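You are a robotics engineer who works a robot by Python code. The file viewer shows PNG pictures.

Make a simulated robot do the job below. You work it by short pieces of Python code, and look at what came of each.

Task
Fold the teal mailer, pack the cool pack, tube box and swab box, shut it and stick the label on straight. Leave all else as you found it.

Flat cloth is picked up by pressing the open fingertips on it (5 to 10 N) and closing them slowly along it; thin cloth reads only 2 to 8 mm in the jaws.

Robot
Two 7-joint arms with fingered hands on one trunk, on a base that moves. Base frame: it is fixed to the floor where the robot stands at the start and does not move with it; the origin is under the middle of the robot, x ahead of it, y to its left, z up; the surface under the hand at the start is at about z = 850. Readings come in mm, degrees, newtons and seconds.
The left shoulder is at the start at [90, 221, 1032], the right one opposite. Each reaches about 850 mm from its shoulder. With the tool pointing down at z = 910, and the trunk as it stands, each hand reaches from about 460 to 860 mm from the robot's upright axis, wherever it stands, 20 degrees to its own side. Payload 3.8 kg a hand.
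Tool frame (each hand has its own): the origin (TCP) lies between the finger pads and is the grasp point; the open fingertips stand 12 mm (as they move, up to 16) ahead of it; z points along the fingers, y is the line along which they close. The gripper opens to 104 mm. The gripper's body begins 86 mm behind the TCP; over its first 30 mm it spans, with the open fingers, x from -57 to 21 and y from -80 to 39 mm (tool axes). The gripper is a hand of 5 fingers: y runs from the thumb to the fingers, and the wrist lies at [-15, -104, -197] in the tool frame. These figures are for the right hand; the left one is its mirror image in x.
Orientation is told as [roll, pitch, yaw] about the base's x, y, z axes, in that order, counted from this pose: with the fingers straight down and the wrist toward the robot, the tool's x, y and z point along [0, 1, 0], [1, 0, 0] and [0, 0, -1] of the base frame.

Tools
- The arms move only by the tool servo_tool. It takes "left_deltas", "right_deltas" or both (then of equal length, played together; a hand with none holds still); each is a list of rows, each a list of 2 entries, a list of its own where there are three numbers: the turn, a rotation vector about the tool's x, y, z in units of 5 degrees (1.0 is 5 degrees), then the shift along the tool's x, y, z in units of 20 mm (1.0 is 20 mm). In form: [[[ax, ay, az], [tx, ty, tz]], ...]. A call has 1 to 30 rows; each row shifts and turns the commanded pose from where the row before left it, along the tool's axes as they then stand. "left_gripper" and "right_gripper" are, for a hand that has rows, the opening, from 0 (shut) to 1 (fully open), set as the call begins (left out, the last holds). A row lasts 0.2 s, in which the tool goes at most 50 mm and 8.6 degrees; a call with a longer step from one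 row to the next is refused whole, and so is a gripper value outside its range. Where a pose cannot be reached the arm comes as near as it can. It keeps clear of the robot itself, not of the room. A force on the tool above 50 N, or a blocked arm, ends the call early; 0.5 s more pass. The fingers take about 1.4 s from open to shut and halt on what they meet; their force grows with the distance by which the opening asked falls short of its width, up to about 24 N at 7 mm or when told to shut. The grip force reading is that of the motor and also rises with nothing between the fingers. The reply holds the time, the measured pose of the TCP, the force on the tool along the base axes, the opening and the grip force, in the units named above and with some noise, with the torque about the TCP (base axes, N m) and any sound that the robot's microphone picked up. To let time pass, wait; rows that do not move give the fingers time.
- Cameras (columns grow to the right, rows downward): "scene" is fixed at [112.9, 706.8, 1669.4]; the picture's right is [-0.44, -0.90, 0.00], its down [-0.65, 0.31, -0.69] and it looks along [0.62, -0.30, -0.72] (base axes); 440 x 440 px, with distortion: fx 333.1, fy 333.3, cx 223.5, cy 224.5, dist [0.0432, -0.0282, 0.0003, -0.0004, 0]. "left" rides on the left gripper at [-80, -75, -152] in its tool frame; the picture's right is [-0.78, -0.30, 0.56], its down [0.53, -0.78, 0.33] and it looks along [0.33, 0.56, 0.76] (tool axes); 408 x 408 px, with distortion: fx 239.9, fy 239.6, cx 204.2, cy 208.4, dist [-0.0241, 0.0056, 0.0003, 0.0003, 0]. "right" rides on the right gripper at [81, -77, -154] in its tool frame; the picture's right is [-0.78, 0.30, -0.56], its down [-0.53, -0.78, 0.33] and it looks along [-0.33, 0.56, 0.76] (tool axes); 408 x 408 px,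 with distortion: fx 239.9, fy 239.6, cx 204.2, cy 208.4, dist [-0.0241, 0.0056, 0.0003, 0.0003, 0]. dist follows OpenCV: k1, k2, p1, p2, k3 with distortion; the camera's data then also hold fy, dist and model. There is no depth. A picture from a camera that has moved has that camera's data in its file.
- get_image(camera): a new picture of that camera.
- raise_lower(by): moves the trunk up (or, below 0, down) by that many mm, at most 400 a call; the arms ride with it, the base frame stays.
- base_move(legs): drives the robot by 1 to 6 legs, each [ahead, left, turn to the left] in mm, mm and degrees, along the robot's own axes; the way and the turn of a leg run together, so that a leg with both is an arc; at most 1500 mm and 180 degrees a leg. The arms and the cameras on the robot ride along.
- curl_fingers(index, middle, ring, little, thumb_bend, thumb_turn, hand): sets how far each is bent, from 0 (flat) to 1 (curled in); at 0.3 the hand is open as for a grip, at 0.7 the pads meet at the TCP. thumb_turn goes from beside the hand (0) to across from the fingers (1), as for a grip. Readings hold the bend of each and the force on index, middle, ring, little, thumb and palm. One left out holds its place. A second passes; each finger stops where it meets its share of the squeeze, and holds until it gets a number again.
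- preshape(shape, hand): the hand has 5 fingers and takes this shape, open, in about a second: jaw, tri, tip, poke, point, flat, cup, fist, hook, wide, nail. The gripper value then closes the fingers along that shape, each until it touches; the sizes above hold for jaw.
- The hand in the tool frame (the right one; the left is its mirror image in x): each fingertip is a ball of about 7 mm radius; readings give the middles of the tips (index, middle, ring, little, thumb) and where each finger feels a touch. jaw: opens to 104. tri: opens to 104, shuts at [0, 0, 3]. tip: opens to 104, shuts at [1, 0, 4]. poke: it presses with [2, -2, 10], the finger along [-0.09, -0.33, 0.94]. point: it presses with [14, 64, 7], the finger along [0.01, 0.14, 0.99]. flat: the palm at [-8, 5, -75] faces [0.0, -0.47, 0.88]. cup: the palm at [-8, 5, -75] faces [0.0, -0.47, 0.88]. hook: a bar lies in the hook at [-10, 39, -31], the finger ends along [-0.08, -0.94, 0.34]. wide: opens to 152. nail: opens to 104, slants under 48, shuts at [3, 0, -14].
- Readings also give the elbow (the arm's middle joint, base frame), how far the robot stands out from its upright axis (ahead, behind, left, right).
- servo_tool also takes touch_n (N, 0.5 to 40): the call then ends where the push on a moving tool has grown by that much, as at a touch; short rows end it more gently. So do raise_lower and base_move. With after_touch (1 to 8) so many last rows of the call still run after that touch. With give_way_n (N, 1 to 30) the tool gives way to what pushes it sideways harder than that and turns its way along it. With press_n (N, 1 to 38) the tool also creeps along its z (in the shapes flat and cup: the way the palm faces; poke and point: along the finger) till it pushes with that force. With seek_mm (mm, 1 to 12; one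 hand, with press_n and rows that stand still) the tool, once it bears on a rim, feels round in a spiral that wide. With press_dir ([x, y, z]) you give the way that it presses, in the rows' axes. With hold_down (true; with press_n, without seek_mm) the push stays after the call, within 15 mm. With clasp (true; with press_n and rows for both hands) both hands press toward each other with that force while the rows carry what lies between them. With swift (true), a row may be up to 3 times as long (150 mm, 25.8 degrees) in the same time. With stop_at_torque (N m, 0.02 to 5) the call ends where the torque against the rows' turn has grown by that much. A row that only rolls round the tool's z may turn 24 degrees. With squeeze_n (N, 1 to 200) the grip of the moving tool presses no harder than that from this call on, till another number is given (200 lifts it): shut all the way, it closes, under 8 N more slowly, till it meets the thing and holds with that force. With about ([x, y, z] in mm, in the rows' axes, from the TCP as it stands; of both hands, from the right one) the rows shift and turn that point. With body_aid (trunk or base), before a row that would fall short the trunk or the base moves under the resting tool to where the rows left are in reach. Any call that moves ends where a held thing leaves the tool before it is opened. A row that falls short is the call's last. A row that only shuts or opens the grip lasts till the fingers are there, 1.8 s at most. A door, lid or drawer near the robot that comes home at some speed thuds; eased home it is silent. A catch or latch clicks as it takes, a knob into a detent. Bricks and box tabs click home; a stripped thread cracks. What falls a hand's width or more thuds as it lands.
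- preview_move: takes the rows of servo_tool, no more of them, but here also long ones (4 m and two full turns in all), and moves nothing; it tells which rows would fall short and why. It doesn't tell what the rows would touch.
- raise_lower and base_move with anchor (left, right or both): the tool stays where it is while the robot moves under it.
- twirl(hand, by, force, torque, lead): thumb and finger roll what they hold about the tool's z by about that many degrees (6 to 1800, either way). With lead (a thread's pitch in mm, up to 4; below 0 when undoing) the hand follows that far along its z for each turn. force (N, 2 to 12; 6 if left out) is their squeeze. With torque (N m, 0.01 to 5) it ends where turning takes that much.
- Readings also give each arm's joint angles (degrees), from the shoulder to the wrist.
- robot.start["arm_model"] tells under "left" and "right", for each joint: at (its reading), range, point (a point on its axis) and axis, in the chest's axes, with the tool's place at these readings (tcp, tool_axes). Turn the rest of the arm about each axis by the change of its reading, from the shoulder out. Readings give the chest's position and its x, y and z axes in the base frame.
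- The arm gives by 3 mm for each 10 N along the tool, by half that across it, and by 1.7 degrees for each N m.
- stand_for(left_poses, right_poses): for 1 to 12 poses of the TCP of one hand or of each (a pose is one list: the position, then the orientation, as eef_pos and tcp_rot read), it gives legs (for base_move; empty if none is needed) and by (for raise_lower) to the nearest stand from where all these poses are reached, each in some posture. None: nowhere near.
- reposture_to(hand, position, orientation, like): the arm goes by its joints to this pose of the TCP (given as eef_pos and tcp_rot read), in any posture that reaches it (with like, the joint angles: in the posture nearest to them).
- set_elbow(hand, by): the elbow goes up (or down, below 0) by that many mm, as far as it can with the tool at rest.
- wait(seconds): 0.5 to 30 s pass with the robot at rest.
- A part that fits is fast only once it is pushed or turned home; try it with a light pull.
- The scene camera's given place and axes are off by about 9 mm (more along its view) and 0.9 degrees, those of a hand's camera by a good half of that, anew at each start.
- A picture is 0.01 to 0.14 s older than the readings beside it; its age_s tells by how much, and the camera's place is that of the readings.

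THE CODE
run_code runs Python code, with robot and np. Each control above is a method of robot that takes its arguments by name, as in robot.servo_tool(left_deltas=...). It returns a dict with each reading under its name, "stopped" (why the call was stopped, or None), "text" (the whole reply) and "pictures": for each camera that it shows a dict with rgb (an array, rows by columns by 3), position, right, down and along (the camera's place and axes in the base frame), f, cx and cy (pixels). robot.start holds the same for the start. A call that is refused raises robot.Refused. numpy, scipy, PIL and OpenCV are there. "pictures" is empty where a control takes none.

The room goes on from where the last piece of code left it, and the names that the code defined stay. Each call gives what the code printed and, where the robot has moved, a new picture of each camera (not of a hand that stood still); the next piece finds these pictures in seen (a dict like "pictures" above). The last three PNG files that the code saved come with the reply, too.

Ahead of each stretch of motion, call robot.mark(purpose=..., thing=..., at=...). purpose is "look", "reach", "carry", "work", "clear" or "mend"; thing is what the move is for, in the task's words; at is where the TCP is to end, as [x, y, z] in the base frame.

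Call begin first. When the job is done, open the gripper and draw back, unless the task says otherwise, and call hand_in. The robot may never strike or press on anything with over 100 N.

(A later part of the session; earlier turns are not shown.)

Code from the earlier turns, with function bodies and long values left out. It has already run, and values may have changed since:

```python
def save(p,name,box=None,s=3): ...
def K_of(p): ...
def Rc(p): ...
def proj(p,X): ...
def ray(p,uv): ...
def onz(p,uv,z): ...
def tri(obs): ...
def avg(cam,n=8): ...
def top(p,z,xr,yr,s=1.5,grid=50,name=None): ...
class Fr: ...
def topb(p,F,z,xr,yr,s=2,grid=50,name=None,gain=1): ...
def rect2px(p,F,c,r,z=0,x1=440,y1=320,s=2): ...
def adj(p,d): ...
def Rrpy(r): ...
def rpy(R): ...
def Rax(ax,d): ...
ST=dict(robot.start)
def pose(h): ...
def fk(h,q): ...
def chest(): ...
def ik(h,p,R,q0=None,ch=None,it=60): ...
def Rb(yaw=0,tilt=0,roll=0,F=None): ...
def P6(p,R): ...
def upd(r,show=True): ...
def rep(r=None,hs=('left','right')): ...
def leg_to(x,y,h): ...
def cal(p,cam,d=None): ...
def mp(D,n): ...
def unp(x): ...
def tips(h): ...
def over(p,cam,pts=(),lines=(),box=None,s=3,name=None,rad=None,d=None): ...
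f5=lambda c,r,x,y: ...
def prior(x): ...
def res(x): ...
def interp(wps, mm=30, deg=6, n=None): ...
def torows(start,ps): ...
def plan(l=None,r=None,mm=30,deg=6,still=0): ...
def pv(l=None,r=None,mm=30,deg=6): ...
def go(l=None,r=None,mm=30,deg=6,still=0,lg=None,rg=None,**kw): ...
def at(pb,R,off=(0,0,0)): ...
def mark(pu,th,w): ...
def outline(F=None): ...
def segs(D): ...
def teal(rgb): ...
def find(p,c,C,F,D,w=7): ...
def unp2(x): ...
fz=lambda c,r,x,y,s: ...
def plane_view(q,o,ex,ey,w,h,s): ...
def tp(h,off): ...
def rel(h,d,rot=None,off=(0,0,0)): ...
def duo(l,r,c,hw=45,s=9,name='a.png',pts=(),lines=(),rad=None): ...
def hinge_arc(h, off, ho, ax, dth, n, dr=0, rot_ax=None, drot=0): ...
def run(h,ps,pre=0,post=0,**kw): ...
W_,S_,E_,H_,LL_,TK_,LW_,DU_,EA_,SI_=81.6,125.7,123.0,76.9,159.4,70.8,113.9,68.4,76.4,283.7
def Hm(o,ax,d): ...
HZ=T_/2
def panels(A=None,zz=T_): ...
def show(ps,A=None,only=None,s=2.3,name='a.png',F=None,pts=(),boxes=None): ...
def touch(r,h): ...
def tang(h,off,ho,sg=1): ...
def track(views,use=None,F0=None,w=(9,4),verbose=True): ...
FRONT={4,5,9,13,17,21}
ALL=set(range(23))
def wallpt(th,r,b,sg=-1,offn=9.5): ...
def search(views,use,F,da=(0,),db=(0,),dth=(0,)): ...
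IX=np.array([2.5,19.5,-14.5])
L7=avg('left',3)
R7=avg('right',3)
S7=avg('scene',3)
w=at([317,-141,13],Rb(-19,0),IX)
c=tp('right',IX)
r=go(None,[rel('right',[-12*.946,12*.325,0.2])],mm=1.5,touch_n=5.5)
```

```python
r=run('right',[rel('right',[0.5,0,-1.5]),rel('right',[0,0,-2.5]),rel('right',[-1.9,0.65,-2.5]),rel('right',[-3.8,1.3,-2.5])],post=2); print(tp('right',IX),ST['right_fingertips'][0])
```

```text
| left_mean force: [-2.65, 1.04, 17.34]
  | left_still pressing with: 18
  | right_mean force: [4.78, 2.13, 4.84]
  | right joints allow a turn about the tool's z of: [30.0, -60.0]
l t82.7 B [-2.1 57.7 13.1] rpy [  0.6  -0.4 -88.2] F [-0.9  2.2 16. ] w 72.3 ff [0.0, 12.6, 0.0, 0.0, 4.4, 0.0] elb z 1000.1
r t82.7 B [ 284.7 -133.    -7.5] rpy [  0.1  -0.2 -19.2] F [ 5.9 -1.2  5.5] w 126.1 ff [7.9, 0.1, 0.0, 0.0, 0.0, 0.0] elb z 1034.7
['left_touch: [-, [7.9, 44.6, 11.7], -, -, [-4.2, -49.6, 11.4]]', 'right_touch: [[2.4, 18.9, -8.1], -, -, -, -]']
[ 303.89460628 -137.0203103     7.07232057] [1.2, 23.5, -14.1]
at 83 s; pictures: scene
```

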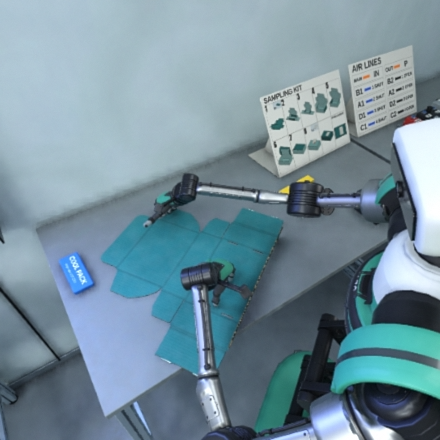

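```python
IN=np.array([2.4,18.5,-7.5])
mark('work','teal mailer',at([200,-135,190],Rb(-19,35),IN))
for dth,n in((3,3),(7,4)):
    ps=hinge_arc('right',IN,[W_,0,HZ],[0,-1,0],dth,n,dr=-0.4,drot=dth*0.7)
    r=run('right',ps,post=2); tang('right',IN,[W_,0,HZ],-1); print(ST['right_fingertips'][0])
    if ST['right_finger forces'][0]<1.2: break
```

```text
| left_mean force: [-3.03, 0.99, 17.64]
  | left_still pressing with: 18
  | right_mean force: [3.03, 1.52, -0.42]
  | right joints allow a turn about the tool's z of: [40.0, -60.0]
l t84.1 B [-3.2 56.9 14.5] rpy [  0.5  -0.4 -88.2] F [-0.5  2.9 17.6] w 73.1 ff [0.1, 11.1, 0.0, 0.0, 6.9, 0.1] elb z 1000.1
r t84.1 B [ 284.1 -132.9    1.6] rpy [  0.7  -1.8 -19.2] F [ 3.9 -0.7 -0.3] w 127.1 ff [3.6, 0.0, 0.0, 0.0, 0.0, 0.1] elb z 1032.1
['left_touch: [-, [8.1, 43.0, 12.1], -, -, [-3.1, -49.4, 11.0]]', 'right_touch: [[-2.2, 19.7, -5.6], -, -, -, -]']
ang 2.1 r 220.7 radial 3.3 tang -0.5
[2.0, 23.2, -12.1]
  | left_mean force: [-1.91, 0.01, 18.06]
  | left_still pressing with: 18
  | right_mean force: [3.45, 1.87, 0.25]
  | right joints allow a turn about the tool's z of: [50.0, -80.0]
l t85.7 B [-3.2 56.9 14.4] rpy [  0.6  -0.2 -88.4] F [-1.5  1.3 17.2] w 72.5 ff [0.0, 11.1, 0.1, 0.0, 6.5, 0.1] elb z 999.1
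r t85.7 B [ 282.1 -132.3   25.8] rpy [  2.4  -6.6 -19.3] F [ 3.2 -1.7 -0.6] w 127.2 ff [3.7, 0.0, 0.0, 0.0, 0.0, 0.0] elb z 1024.0
['left_touch: [-, [8.0, 43.2, 11.9], -, -, [-2.5, -48.8, 11.1]]', 'right_touch: [[-3.1, 20.4, -6.0], -, -, -, -]']
ang 8.9 r 220.3 radial 3.8 tang -0.3
[2.8, 24.8, -10.9]
at 86 s; pictures: scene, right
```

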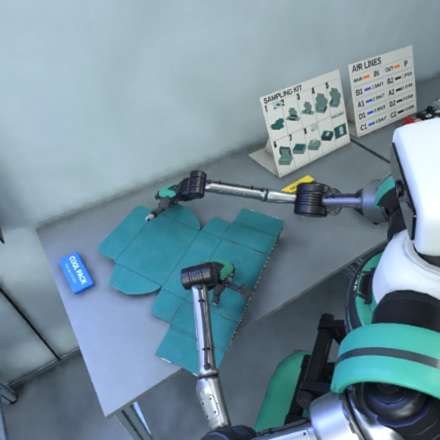

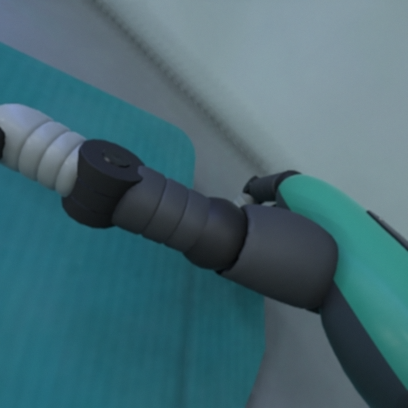

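```python
mark('work','teal mailer',at([139,-135,215],Rb(-19,50),IN))
for dth,n,k in((18,7,0.85),(24,8,0.75),(24,8,0.55)):
    ps=hinge_arc('right',IN,[W_,0,HZ],[0,-1,0],dth,n,dr=-0.6,drot=dth*k)
    r=run('right',ps,post=2 if n==7 else 0); tang('right',IN,[W_,0,HZ],-1); print(ST['right_fingertips'][0])
    if ST['right_finger forces'][0]<1.0: break
L7=avg('left',2); R7=avg('right',2); S7=avg('scene',2)
show([(S7,'scene'),(L7,'left')],dict(front=80,back=68,lid=10),name='b.png')
```

```text
| left_mean force: [-0.94, 0.78, 16.66]
  | left_still pressing with: 18
  | right_mean force: [-0.03, -0.15, 0.14]
  | right joints allow a turn about the tool's z of: [100.0, -120.0]
l t88.0 B [-3.  56.6 14.6] rpy [  0.7  -0.2 -88.4] F [-0.1  1.  17.4] w 74.6 ff [0.0, 9.8, 0.0, 0.0, 7.8, 0.0] elb z 999.1
r t88.0 B [ 260.8 -131.2   87.8] rpy [  7.9 -20.9 -20.7] F [-0.3 -0.8  1.1] w 124.6 ff [0.1, 0.0, 0.0, 0.1, 0.1, 0.0] elb z 1003.5
['left_touch: [-, [6.7, 44.3, 11.1], -, -, [-3.9, -50.2, 11.1]]']
ang 27.4 r 217.7 radial -0.0 tang 0.2
[1.6, 20.6, -12.6]
at 88 s; pictures: scene, right, b.png
```

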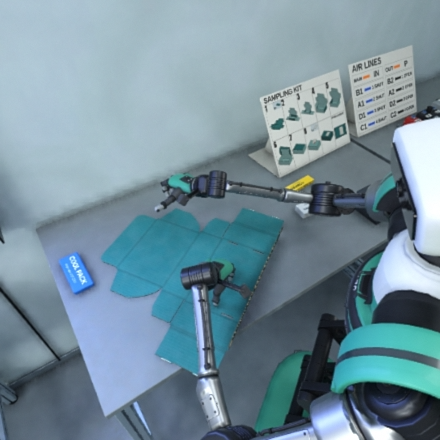

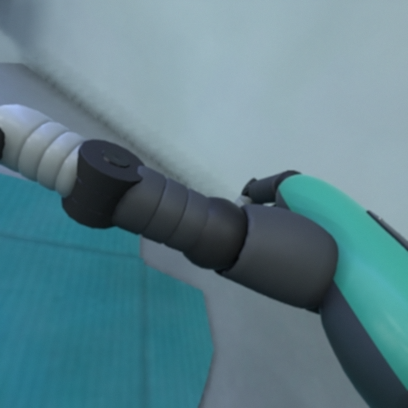

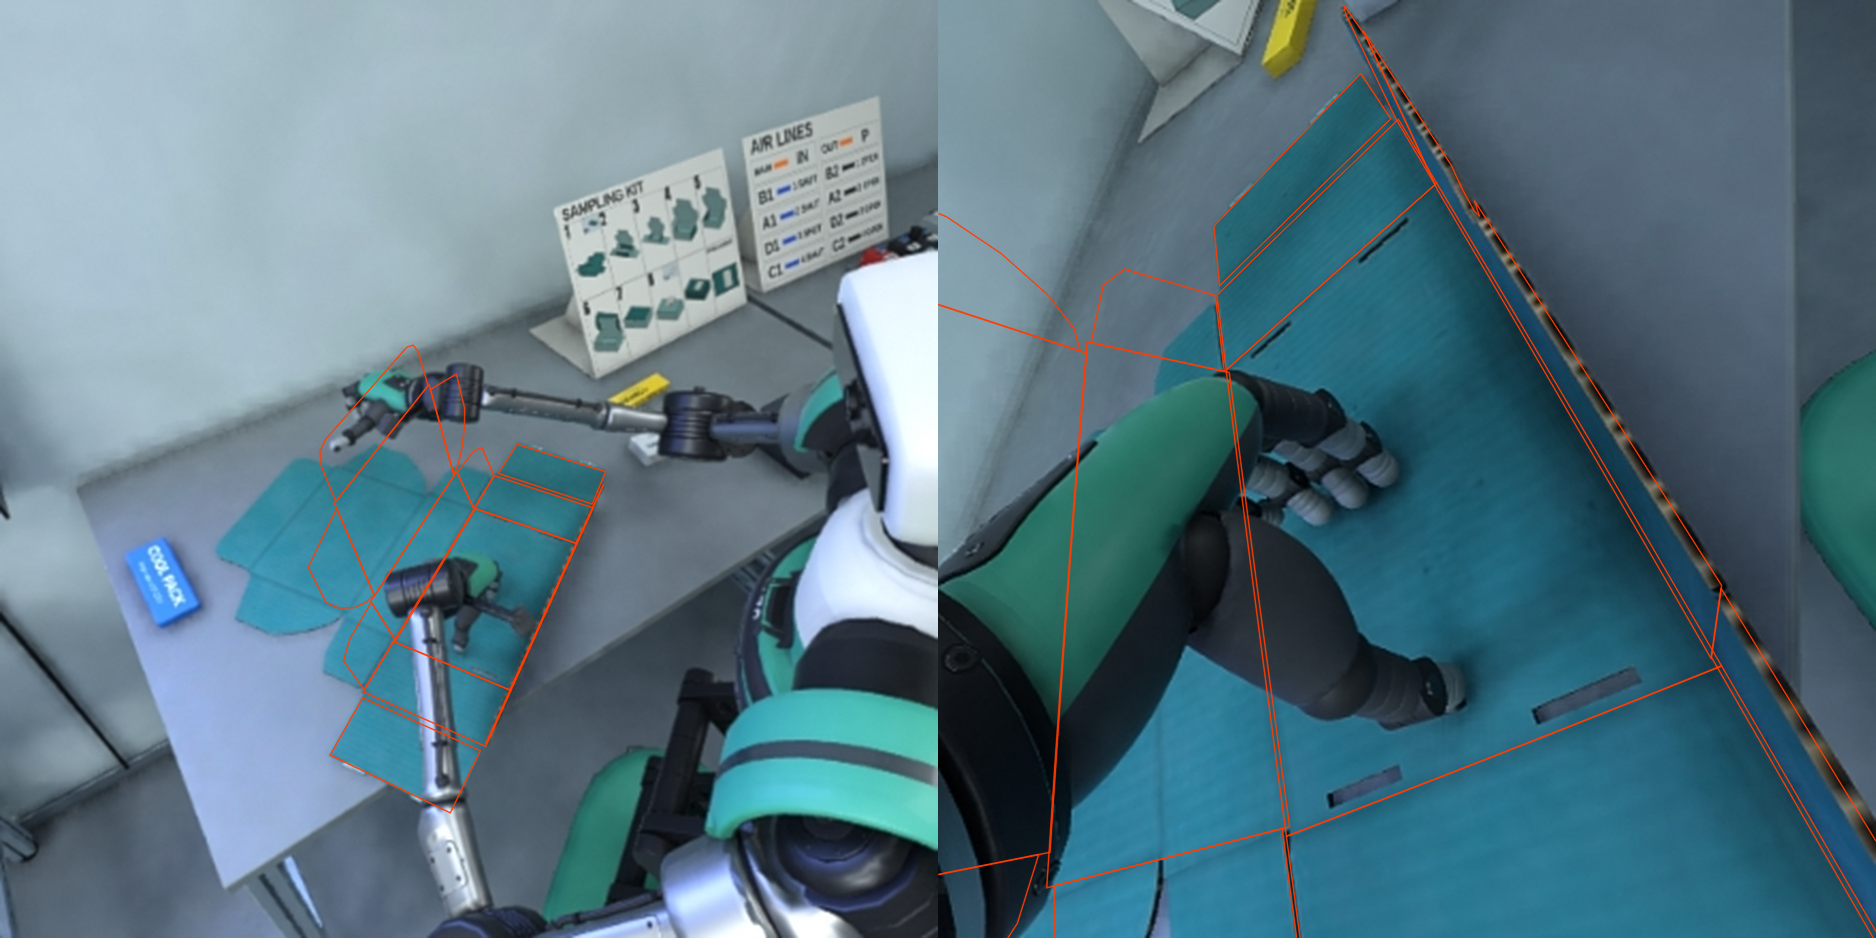

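```python
B=track([(L7,'left'),(S7,'scene')],ALL-FRONT-{2,3,6,8,10,12,14,16,18,20,22})
show([(S7,'scene'),(R7,'right')],dict(front=80),name='b.png',boxes=[(90,180,300,390),(0,150,250,400)])
```

```text
n [3, 5] cost 1.2 shift [0.1 1.1 0. ] dth 0.08
at 88 s; pictures: b.png
```

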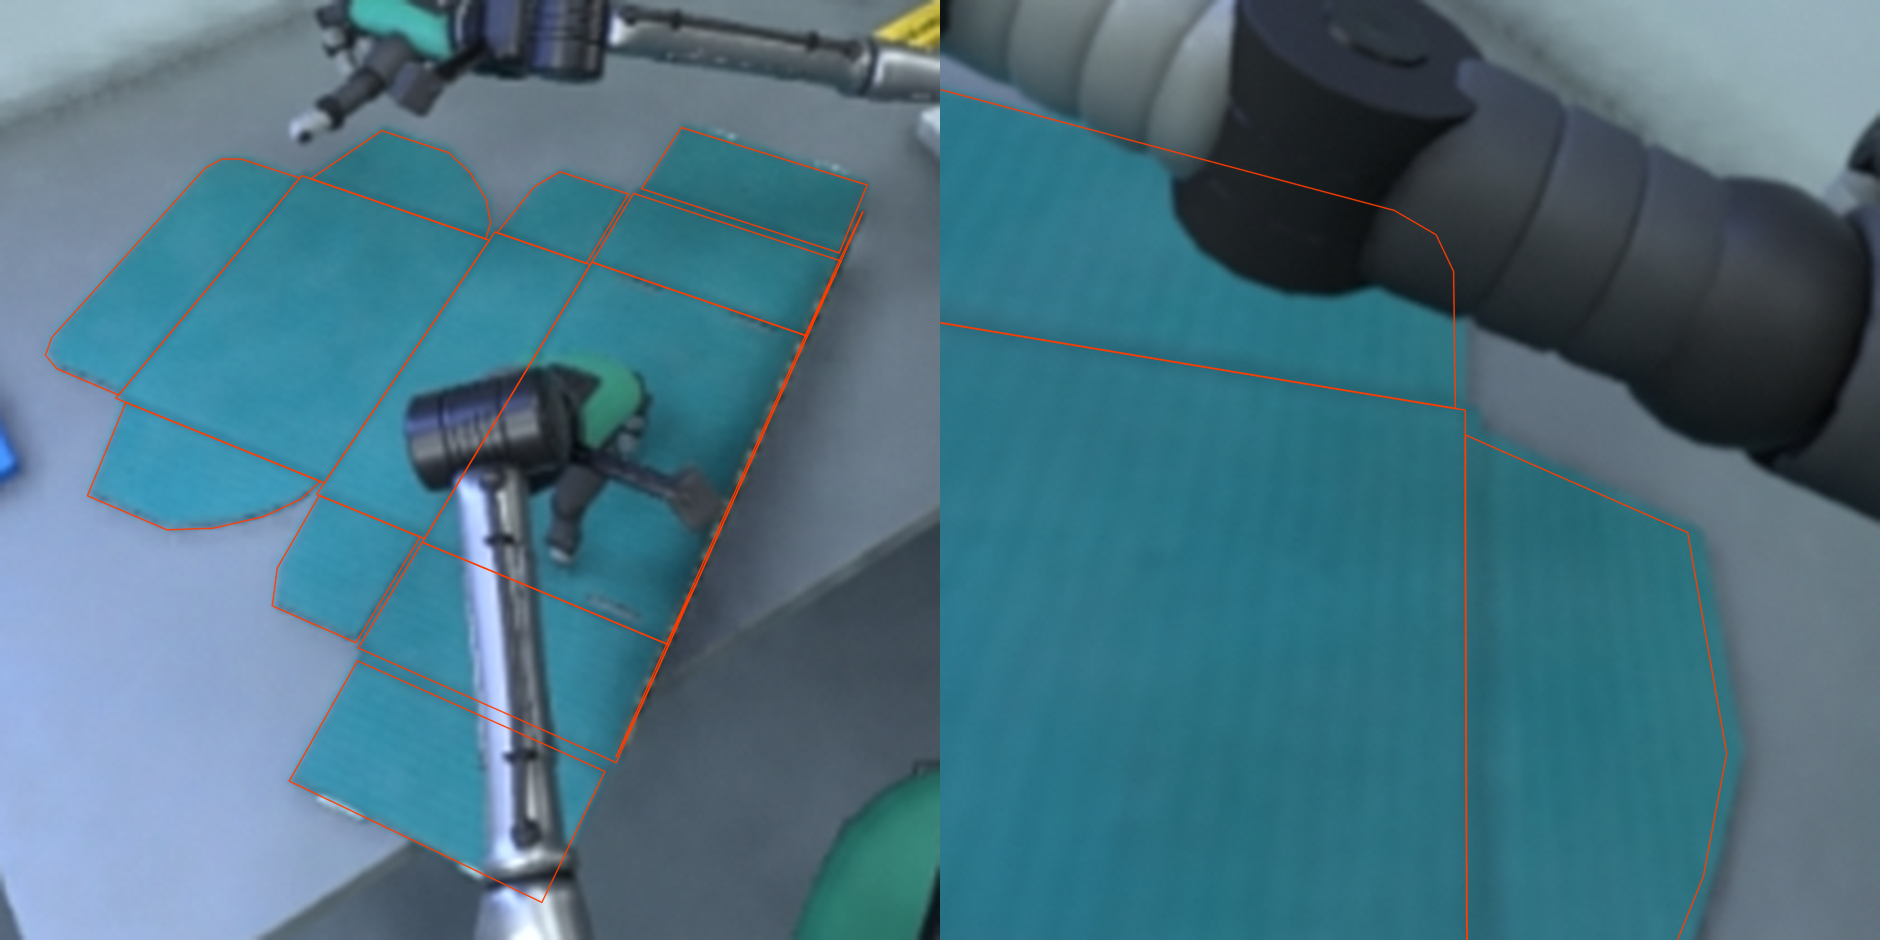

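```python
B=track([(L7,'left'),(S7,'scene'),(R7,'right')],ALL-FRONT)
w=at([315,-146,13],Rb(2,-8),IX); mark('mend','teal mailer',w)
r=upd(robot.base_move(legs=[[35,0,0]],anchor='both'))
pv(None,[w])
r=go(None,[at([315,-146,40],Rb(0,-5),IX),w],mm=20); c=tp('right',IX); print(c)
L7=avg('left',2); R7=avg('right',2); S7=avg('scene',2); B=track([(L7,'left'),(S7,'scene'),(R7,'right')],ALL-FRONT); c=tp('right',IX); print(c)
r=go(None,[rel('right',[0,0,2-c[2]])],mm=1.5,touch_n=3); print(tp('right',IX),touch(r,'right'),ST['right_fingertips'][0])
ps=[rel('right',[-d*.98,d*.2,-0.8]) for d in np.arange(1.5,13.6,1.5)]
r=run('right',ps,post=2,touch_n=7); print(tp('right',IX),ST['right_fingertips'][0])
```

```text
n [7, 34, 7] cost 10.3 shift [ 0.6 -0.3  0. ] dth -0.71
  | left_still pressing with: 18
l t89.8 B [-3.4 54.6 14.5] rpy [  0.7  -0.2 -87.8] F [-0.   0.9 16.7] w 74.0 ff [0.0, 12.8, 0.0, 0.0, 5.2, 0.0] elb z 997.9
r t89.8 B [ 262.9 -129.5   86.7] rpy [  7.9 -20.9 -20. ] F [ 0.2 -0.3  0. ] w 124.6 ff [0.1, 0.0, 0.1, 0.0, 0.0, 0.1] elb z 994.4
every row is in reach
right fingertips at the last pose, as now bent (base frame): [[959.0, 518.0, 861.0], [951.0, 496.0, 899.0], [961.0, 483.0, 907.0], [968.0, 475.0, 914.0], [854.0, 566.0, 940.0]]
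  | left_still pressing with: 18
  | right joints allow a turn about the tool's z of: [60.0, -30.0]
l t92.0 B [-3.2 55.  14.4] rpy [  0.8  -0.3 -87.7] F [ 0.7  1.6 18.6] w 73.0 ff [0.0, 11.6, 0.1, 0.0, 7.0, 0.1] elb z 995.3
r t92.0 B [ 293.2 -149.8    0.5] rpy [-0.1  7.9  2.1] F [ 0.2 -0.1  0.5] w 124.7 ff [0.1, 0.0, 0.1, 0.0, 0.0, 0.1] elb z 1043.8
  err right [-0.6 -0.6 -0.9] 0.2
[ 314.41541459 -146.50515102   12.17787478]
n [8, 33, 4] cost 9.7 shift [ 0.2 -0.   0. ] dth 0.12
[ 313.89750047 -147.11232641   12.17787478]
STOPPED: stopped in row 6 (right hand): the force on the tool changed by as much as was asked; the commanded pose now lies on the row's line, as far along as the tool got
  | left_still pressing with: 18
  | right joints allow a turn about the tool's z of: [60.0, -30.0]
  | stopped in row 6 (right hand): the force on the tool changed by as much as was asked; the commanded pose now lies on the row's line, as far along as the tool got
l t93.6 B [-3.6 54.9 14.5] rpy [  0.7  -0.4 -87.8] F [ 0.3  1.9 18.9] w 73.2 ff [0.1, 12.2, 0.1, 0.0, 6.3, 0.0] elb z 994.4
r t93.6 B [ 292.8 -151.6   -3.1] rpy [-0.1  7.8  2. ] F [-0.  -0.4  1.6] w 124.2 ff [1.1, 0.1, 0.0, 0.0, 0.1, 0.1] elb z 1045.9
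  err right [ 0.1 -1.3  6.6] 0.1
[ 313.99364385 -148.3804675     8.61504519] ['right_touch: [[4.7, 24.7, -6.8], -, -, -, -]'] [2.4, 20.1, -14.2]
  | left_mean force: [-0.45, 1.37, 18.72]
  | left_still pressing with: 18
  | right_mean force: [3.57, 0.89, 3.41]
  | right joints allow a turn about the tool's z of: [60.0, -40.0]
l t96.0 B [-3.2 55.  14.4] rpy [  0.7  -0.5 -87.8] F [ 0.4  2.4 18.7] w 72.7 ff [0.0, 13.7, 0.0, 0.0, 4.9, 0.1] elb z 994.4
r t96.0 B [ 282.6 -148.4   -3.4] rpy [0.1 7.8 2. ] F [ 3.6 -0.1  3.1] w 125.6 ff [5.8, 0.0, 0.0, 0.0, 0.0, 0.0] elb z 1035.5
['left_touch: [-, [6.6, 43.9, 11.4], -, -, [-3.6, -50.5, 10.8]]', 'right_touch: [[4.6, 23.5, -7.6], -, -, -, -]']
[ 303.82704944 -145.17660057    8.32369109] [1.5, 22.1, -12.5]
at 96 s; pictures: scene, right
```

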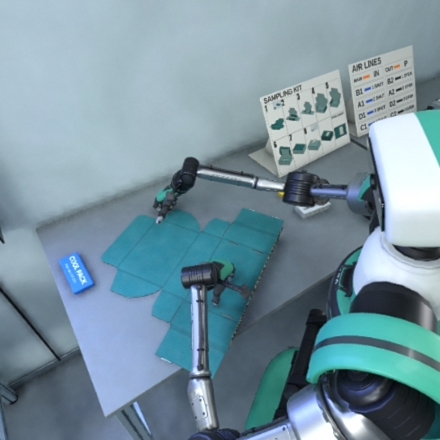

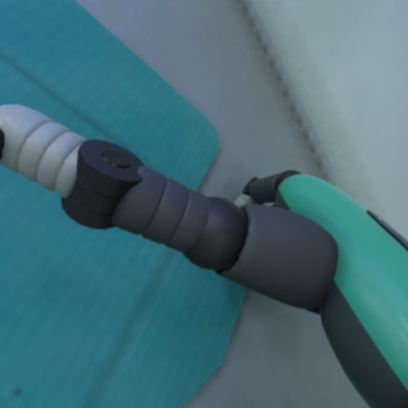

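```python
w=at([311,-146,9],Rb(6,2),IX)
r=go(None,[at([311,-146,10],Rb(3,-5),IX),w],mm=5,deg=3); c=tp('right',IX); print(c)
r=go(None,[rel('right',[0,0,3-c[2]])],mm=1.5,touch_n=3); print(tp('right',IX),touch(r,'right'),ST['right_fingertips'][0])
ps=[rel('right',[-d*.97,d*.25,-1.0]) for d in np.arange(1.5,12.1,1.5)]
r=run('right',ps,post=2); print(tp('right',IX),ST['right_fingertips'][0])
```

```text
| left_still pressing with: 18
  | right joints allow a turn about the tool's z of: [80.0, -50.0]
l t97.5 B [-3.4 55.3 14.4] rpy [  0.8  -0.5 -87.6] F [-0.2  1.7 19. ] w 72.7 ff [0.0, 12.1, 0.1, 0.1, 6.6, 0.0] elb z 994.4
r t97.5 B [ 289.8 -149.6   -6.2] rpy [-0.4 -1.7  5.7] F [-0.6 -0.2 -1. ] w 124.3 ff [0.1, 0.0, 0.0, 0.1, 0.1, 0.1] elb z 1016.3
  err right [-2.6  0.8 -0. ] 0.6
[ 308.4943118  -145.16937199    8.85431106]
STOPPED: stopped in row 4 (right hand): the force on the tool changed by as much as was asked; the commanded pose now lies on the row's line, as far along as the tool got
  | left_still pressing with: 18
  | right joints allow a turn about the tool's z of: [80.0, -50.0]
  | stopped in row 4 (right hand): the force on the tool changed by as much as was asked; the commanded pose now lies on the row's line, as far along as the tool got
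l t98.7 B [-3.7 55.1 14.3] rpy [  0.7  -0.3 -87.8] F [ 0.4 -0.2 18.8] w 72.4 ff [0.1, 11.5, 0.1, 0.1, 6.7, 0.0] elb z 994.4
r t98.7 B [ 290.6 -148.9   -7.4] rpy [-0.3 -1.7  5.7] F [-0.5 -0.3  1.3] w 123.9 ff [1.2, 0.0, 0.0, 0.0, 0.0, 0.0] elb z 1015.8
  err right [0.9 0.7 4.7] 0.1
[ 309.35377312 -144.47664791    7.65882691] ['right_touch: [[6.0, 16.1, -7.2], -, -, -, -]'] [2.7, 19.8, -14.0]
  | left_mean force: [-1.22, 1.4, 18.76]
  | left_still pressing with: 18
  | right_mean force: [5.25, 2.19, 4.88]
  | right joints allow a turn about the tool's z of: [80.0, -60.0]
l t100.8 B [-3.6 55.  14.3] rpy [  0.6  -0.5 -87.8] F [-0.9  1.8 18.5] w 72.3 ff [0.0, 12.4, 0.0, 0.0, 6.2, 0.0] elb z 994.4
r t100.8 B [ 282.  -148.1   -6.7] rpy [-0.2 -2.1  5.7] F [ 4.9 -1.2  4.2] w 127.0 ff [10.1, 0.0, 0.0, 0.1, 0.0, 0.0] elb z 1013.5
['left_touch: [-, [7.7, 43.8, 12.2], -, -, [-4.6, -50.2, 10.8]]', 'right_touch: [[4.4, 21.2, -7.5], -, -, -, -]']
[ 300.65894204 -143.74010354    8.49600498] [2.4, 25.0, -13.4]
at 101 s; pictures: scene, right
```

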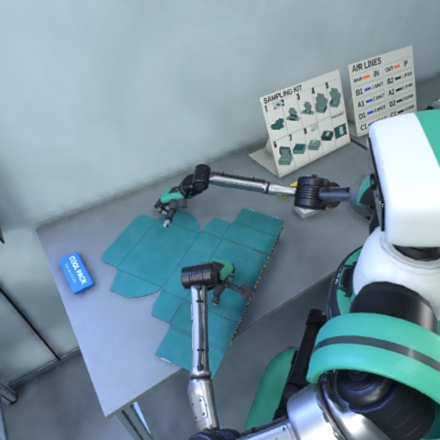

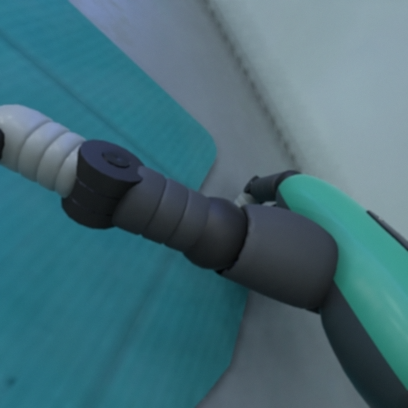

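```python
IN=np.array([4.4,21,-7.2])
mark('work','teal mailer',at([280,-140,100],Rb(6,22),IN))
for dth,n,dr in((3,3,-1.2),(5,3,-0.3),(5,3,-0.3),(5,3,-0.3)):
    ps=hinge_arc('right',IN,[W_,0,HZ],[0,-1,0],dth,n,dr=dr,drot=dth*0.85)
    r=run('right',ps,post=3); tang('right',IN,[W_,0,HZ],-1); print(ST['right_fingertips'][0])
    if ST['right_finger forces'][0]<1.2: break
L7=avg('left',2); R7=avg('right',2); S7=avg('scene',2)
```

```text
| left_mean force: [-2.1, 1.54, 18.69]
  | left_still pressing with: 18
  | right_mean force: [4.7, 1.4, -0.53]
  | right joints allow a turn about the tool's z of: [90.0, -60.0]
l t102.5 B [-3.7 55.  14.2] rpy [  0.6  -0.6 -87.8] F [-1.5  2.6 17.8] w 72.3 ff [0.0, 12.9, 0.0, 0.0, 5.8, 0.1] elb z 994.4
r t102.5 B [ 2.794e+02 -1.480e+02  1.000e-01] rpy [-0.3 -4.2  5.9] F [ 4.3 -2.3 -0.5] w 128.3 ff [7.8, 0.0, 0.1, 0.0, 0.0, 0.0] elb z 1006.9
['left_touch: [-, [7.7, 44.5, 12.1], -, -, [-3.9, -50.0, 10.4]]', 'right_touch: [[3.0, 22.7, -6.0], -, -, -, -]']
ang 1.9 r 217.8 radial 4.5 tang -0.7
[0.9, 24.9, -12.4]
  | left_mean force: [-2.26, -0.05, 17.84]
  | left_still pressing with: 18
  | right_mean force: [4.92, 1.74, 0.14]
  | right joints allow a turn about the tool's z of: [100.0, -70.0]
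l t104.2 B [-4.3 55.8 13.7] rpy [  0.6  -0.7 -87.9] F [-2.7  1.7 16.7] w 70.8 ff [0.0, 12.9, 0.0, 0.0, 4.0, 0.1] elb z 993.6
r t104.2 B [ 277.8 -148.9   17.9] rpy [-0.6 -8.5  5.9] F [ 5.4 -1.9 -0.8] w 128.5 ff [8.7, 0.0, 0.0, 0.1, 0.1, 0.0] elb z 1006.9
['left_touch: [-, [7.4, 44.9, 11.8], -, -, [-4.5, -50.5, 11.2]]', 'right_touch: [[2.7, 21.5, -6.4], -, -, -, -]']
ang 7.0 r 217.0 radial 4.9 tang -0.5
[1.3, 26.4, -11.9]
  | left_mean force: [-1.8, -0.9, 17.79]
  | left_still pressing with: 18
  | right_mean force: [5.49, 1.65, 0.24]
  | right joints allow a turn about the tool's z of: [110.0, -90.0]
l t105.8 B [-5.  55.2 14.2] rpy [  0.6  -0.5 -88. ] F [-2.5  1.  17.3] w 73.5 ff [0.1, 11.8, 0.0, 0.0, 5.4, 0.0] elb z 995.0
r t105.8 B [ 275.6 -148.    34.4] rpy [ -0.9 -12.6   5.7] F [ 5.6 -3.   0.3] w 128.6 ff [9.1, 0.1, 0.0, 0.0, 0.0, 0.1] elb z 1001.4
['left_touch: [-, [8.4, 43.7, 12.2], -, -, [-4.1, -49.6, 10.7]]', 'right_touch: [[3.6, 22.5, -5.1], -, -, -, -]']
ang 11.8 r 217.0 radial 5.2 tang -0.8
[1.3, 26.4, -11.9]
  | left_mean force: [-1.69, -1.19, 17.77]
  | left_still pressing with: 18
  | right_mean force: [4.63, 0.88, 0.16]
  | right joints allow a turn about the tool's z of: [130.0, -100.0]
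l t107.2 B [-4.9 55.2 14.5] rpy [  0.6  -0.6 -87.9] F [-1.7  0.3 17.8] w 75.3 ff [0.0, 12.9, 0.0, 0.1, 5.2, 0.0] elb z 995.0
r t107.2 B [ 271.2 -148.4   52.7] rpy [ -1.7 -17.1   6. ] F [ 4.2 -2.2  0.3] w 127.9 ff [7.9, 0.0, 0.0, 0.1, 0.0, 0.0] elb z 996.5
['left_touch: [-, [7.9, 44.3, 12.6], -, -, [-3.7, -49.7, 11.4]]', 'right_touch: [[2.7, 20.3, -6.7], -, -, -, -]']
ang 17.2 r 216.7 radial 4.0 tang -1.1
[1.2, 25.3, -11.6]
at 107 s; pictures: scene, right
```

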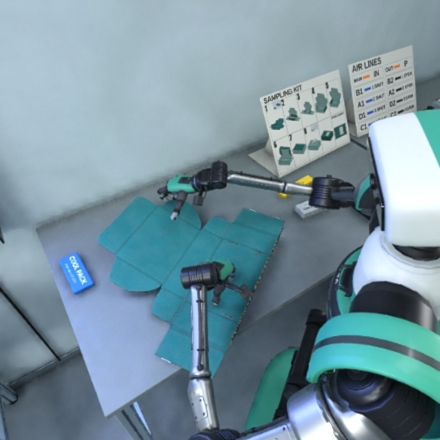

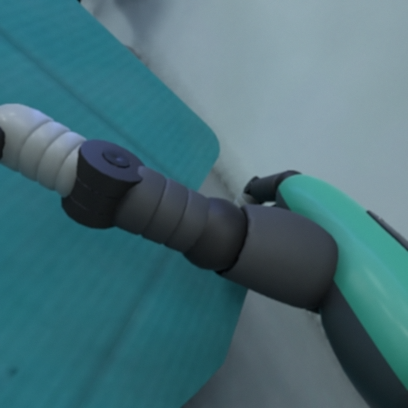

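```python
def radial(h,off,ho):
    c=tp(h,off); F_=B.R.T@np.array(ST.get(h+'_mean force',ST[h+'_ft_force'])); v=np.array([c[0]-ho[0],c[2]-ho[2]]); v/=np.linalg.norm(v); return F_[0]*v[0]+F_[2]*v[1]
mark('work','teal mailer',at([139,-140,210],Rb(6,50),IN))
for dth,n,k in((10,4,0.95),(12,4,0.85),(16,5,0.7),(18,6,0.5)):
    dr=float(np.clip(-(4.2-radial('right',IN,[W_,0,HZ]))*1.2-0.9,-3.5,1))
    ps=hinge_arc('right',IN,[W_,0,HZ],[0,-1,0],dth,n,dr=dr,drot=dth*k)
    r=run('right',ps,post=2); tang('right',IN,[W_,0,HZ],-1); print(dr,ST['right_fingertips'][0])
    if ST['right_finger forces'][0]<1.2: break
L7=avg('left',2); R7=avg('right',2); S7=avg('scene',2)
show([(S7,'scene'),(L7,'left')],dict(front=80,back=64,lid=14),name='b.png')
```

```text
| left_mean force: [-1.31, -1.08, 16.87]
  | left_still pressing with: 18
  | right_mean force: [4.67, 0.55, 0.55]
  | right joints allow a turn about the tool's z of: [180.0, -190.0]
l t108.5 B [-5.1 55.2 13.9] rpy [  0.5  -0.4 -88.1] F [-2.9 -0.3 17.9] w 72.0 ff [0.1, 10.9, 0.0, 0.0, 6.3, 0.1] elb z 995.0
r t108.5 B [ 257.7 -148.    83.9] rpy [ -2.7 -26.2   6.2] F [ 3.9 -1.6  0.7] w 128.2 ff [9.9, 0.1, 0.0, 0.1, 0.0, 0.1] elb z 989.1
['left_touch: [-, [8.2, 44.4, 11.3], -, -, [-3.2, -50.1, 10.4]]', 'right_touch: [[3.2, 22.6, -5.9], -, -, -, -]']
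ang 27.1 r 214.9 radial 3.8 tang -1.3
-1.1576095352821418 [1.2, 25.3, -11.6]
  | left_mean force: [-0.48, -1.95, 17.68]
  | left_still pressing with: 18
  | right_mean force: [4.02, 0.84, 1.3]
  | right joints allow a turn about the tool's z of: [200.0, -220.0]
l t110.2 B [-5.1 54.6 14.6] rpy [  0.6  -0.6 -88. ] F [-1.6 -1.6 17.7] w 74.7 ff [0.0, 12.0, 0.0, 0.0, 5.8, 0.0] elb z 996.4
r t110.2 B [ 236.2 -148.7  118.7] rpy [ -4.2 -36.5   7.1] F [ 3.9 -1.   0.6] w 127.6 ff [7.7, 0.1, 0.0, 0.0, 0.0, 0.0] elb z 985.0
['left_touch: [-, [8.3, 43.4, 11.6], -, -, [-3.1, -49.1, 9.9]]', 'right_touch: [[3.0, 20.4, -5.6], -, -, -, -]']
ang 39.0 r 214.7 radial 3.6 tang -1.3
-1.4283940920127762 [1.2, 25.3, -11.6]
  | left_mean force: [-0.15, -1.05, 17.46]
  | left_still pressing with: 18
  | right_mean force: [2.34, 0.75, 1.16]
  | right joints allow a turn about the tool's z of: [90.0, -40.0]
l t112.1 B [-3.2 54.5 14. ] rpy [  0.7  -0.6 -88.2] F [-1.1 -1.8 18.9] w 71.1 ff [0.0, 11.8, 0.0, 0.0, 7.0, 0.1] elb z 991.3
r t112.1 B [ 195.6 -147.4  158.2] rpy [ -6.  -47.3   8.5] F [2.6 0.6 0.9] w 127.2 ff [4.8, 0.0, 0.0, 0.2, 0.0, 0.1] elb z 969.9
['left_touch: [-, [8.0, 42.6, 11.9], -, -, [-3.3, -48.7, 11.4]]', 'right_touch: [[3.4, 20.4, -6.1], -, -, -, -]']
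ang 55.3 r 215.0 radial 2.3 tang -1.2
-1.57595420642126 [2.0, 23.8, -12.1]
  | left_mean force: [0.68, -0.9, 17.68]
  | left_still pressing with: 18
  | right_mean force: [1.9, 0.55, 1.99]
  | right joints allow a turn about the tool's z of: [60.0, -50.0]
l t113.7 B [-3.2 54.6 14. ] rpy [  0.6  -0.4 -88.1] F [-0.9 -0.7 18.4] w 72.8 ff [0.1, 11.1, 0.0, 0.1, 7.1, 0.0] elb z 994.0
r t113.7 B [ 136.1 -148.4  181.7] rpy [ -8.4 -56.3  10.4] F [ 1.9 -1.1  1.8] w 126.7 ff [3.6, 0.0, 0.0, 0.0, 0.0, 0.1] elb z 953.0
['left_touch: [-, [7.6, 43.5, 11.9], -, -, [-4.4, -48.6, 11.0]]', 'right_touch: [[4.1, 19.5, -5.9], -, -, -, -]']
ang 73.5 r 209.9 radial 2.4 tang -1.2
-3.2380140721644928 [1.9, 22.6, -12.1]
at 114 s; pictures: scene, right, b.png
```

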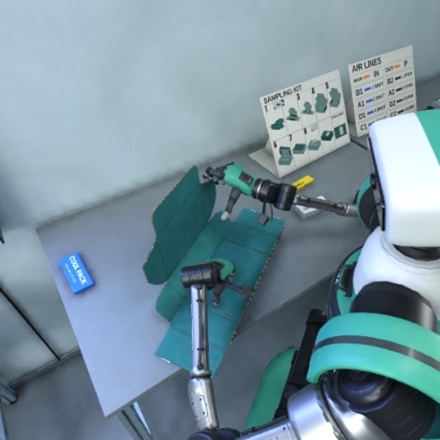

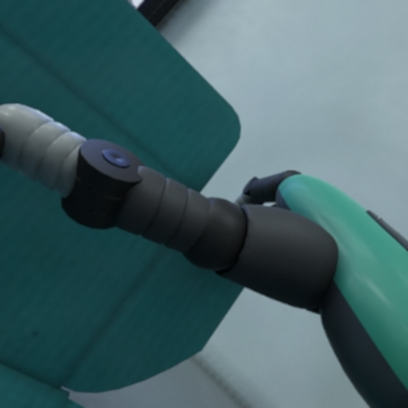

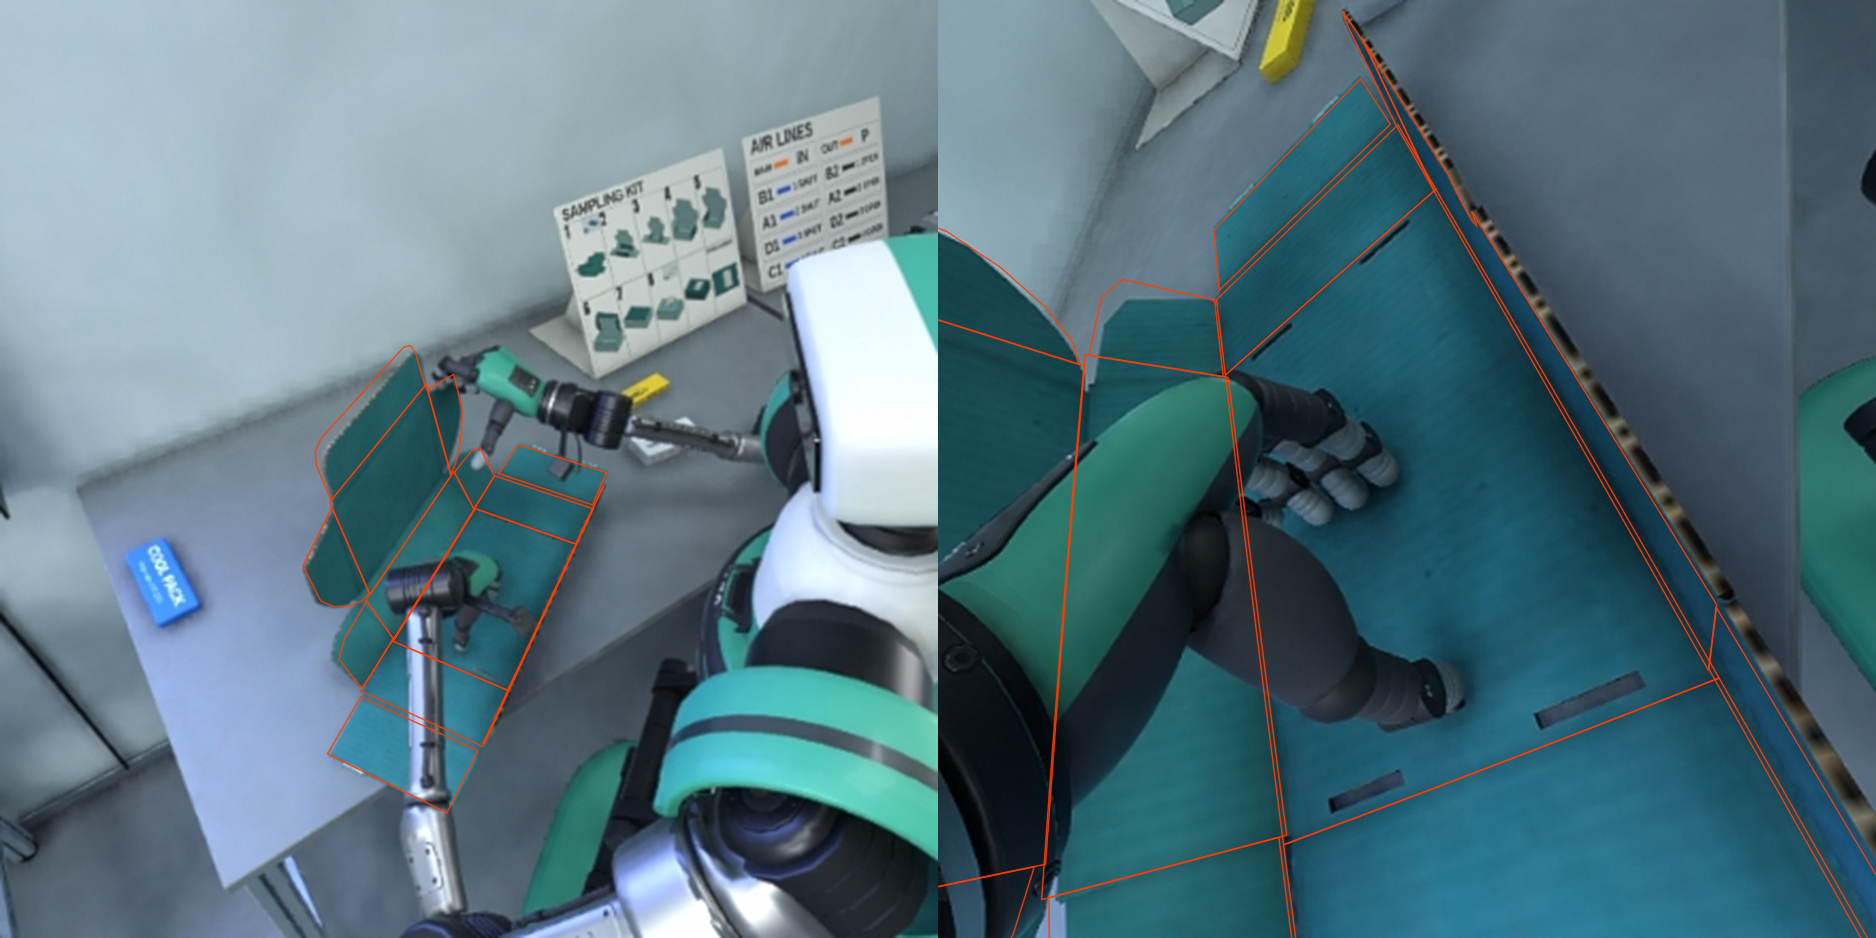

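```python
show([(S7,'scene'),(L7,'left')],dict(front=80,back=53,lid=31),name='a.png',boxes=[(120,140,300,320),(0,100,200,300)])
ps=hinge_arc('right',IN,[W_,0,HZ],[0,-1,0],-26,7,dr=11,drot=-18)
mark('clear','teal mailer',ps[-1])
p,R=ps[-1]; e=B.R@np.array([np.cos(np.radians(47)),0,np.sin(np.radians(47))])
ps+=[(p+e*10+B.R@[0,-4,0],R),(p+e*14+B.R@[0,-25,6],R)]
r=run('right',ps,post=1)
L7=avg('left',2); R7=avg('right',2); S7=avg('scene',2)
show([(S7,'scene'),(L7,'left')],dict(front=80,back=26,lid=12),name='b.png',boxes=[(90,140,290,340),(0,100,200,300)])
```

```text
| left_still pressing with: 18
  | right joints allow a turn about the tool's z of: [160.0, -220.0]
l t116.2 B [-2.8 54.8 14.3] rpy [  0.6  -0.3 -88. ] F [-0.5 -0.6 17.9] w 74.3 ff [0.1, 11.1, 0.0, 0.0, 7.1, 0.1] elb z 995.5
r t116.2 B [ 227.7 -172.5  160.1] rpy [ -4.5 -39.    7.5] F [-0.7  0.2 -0.3] w 124.6 ff [0.0, 0.0, 0.0, 0.1, 0.0, 0.0] elb z 1001.1
['left_touch: [-, [7.2, 44.7, 11.8], -, -, [-4.3, -49.3, 11.1]]']
at 116 s; pictures: scene, right, a.png, b.png
```

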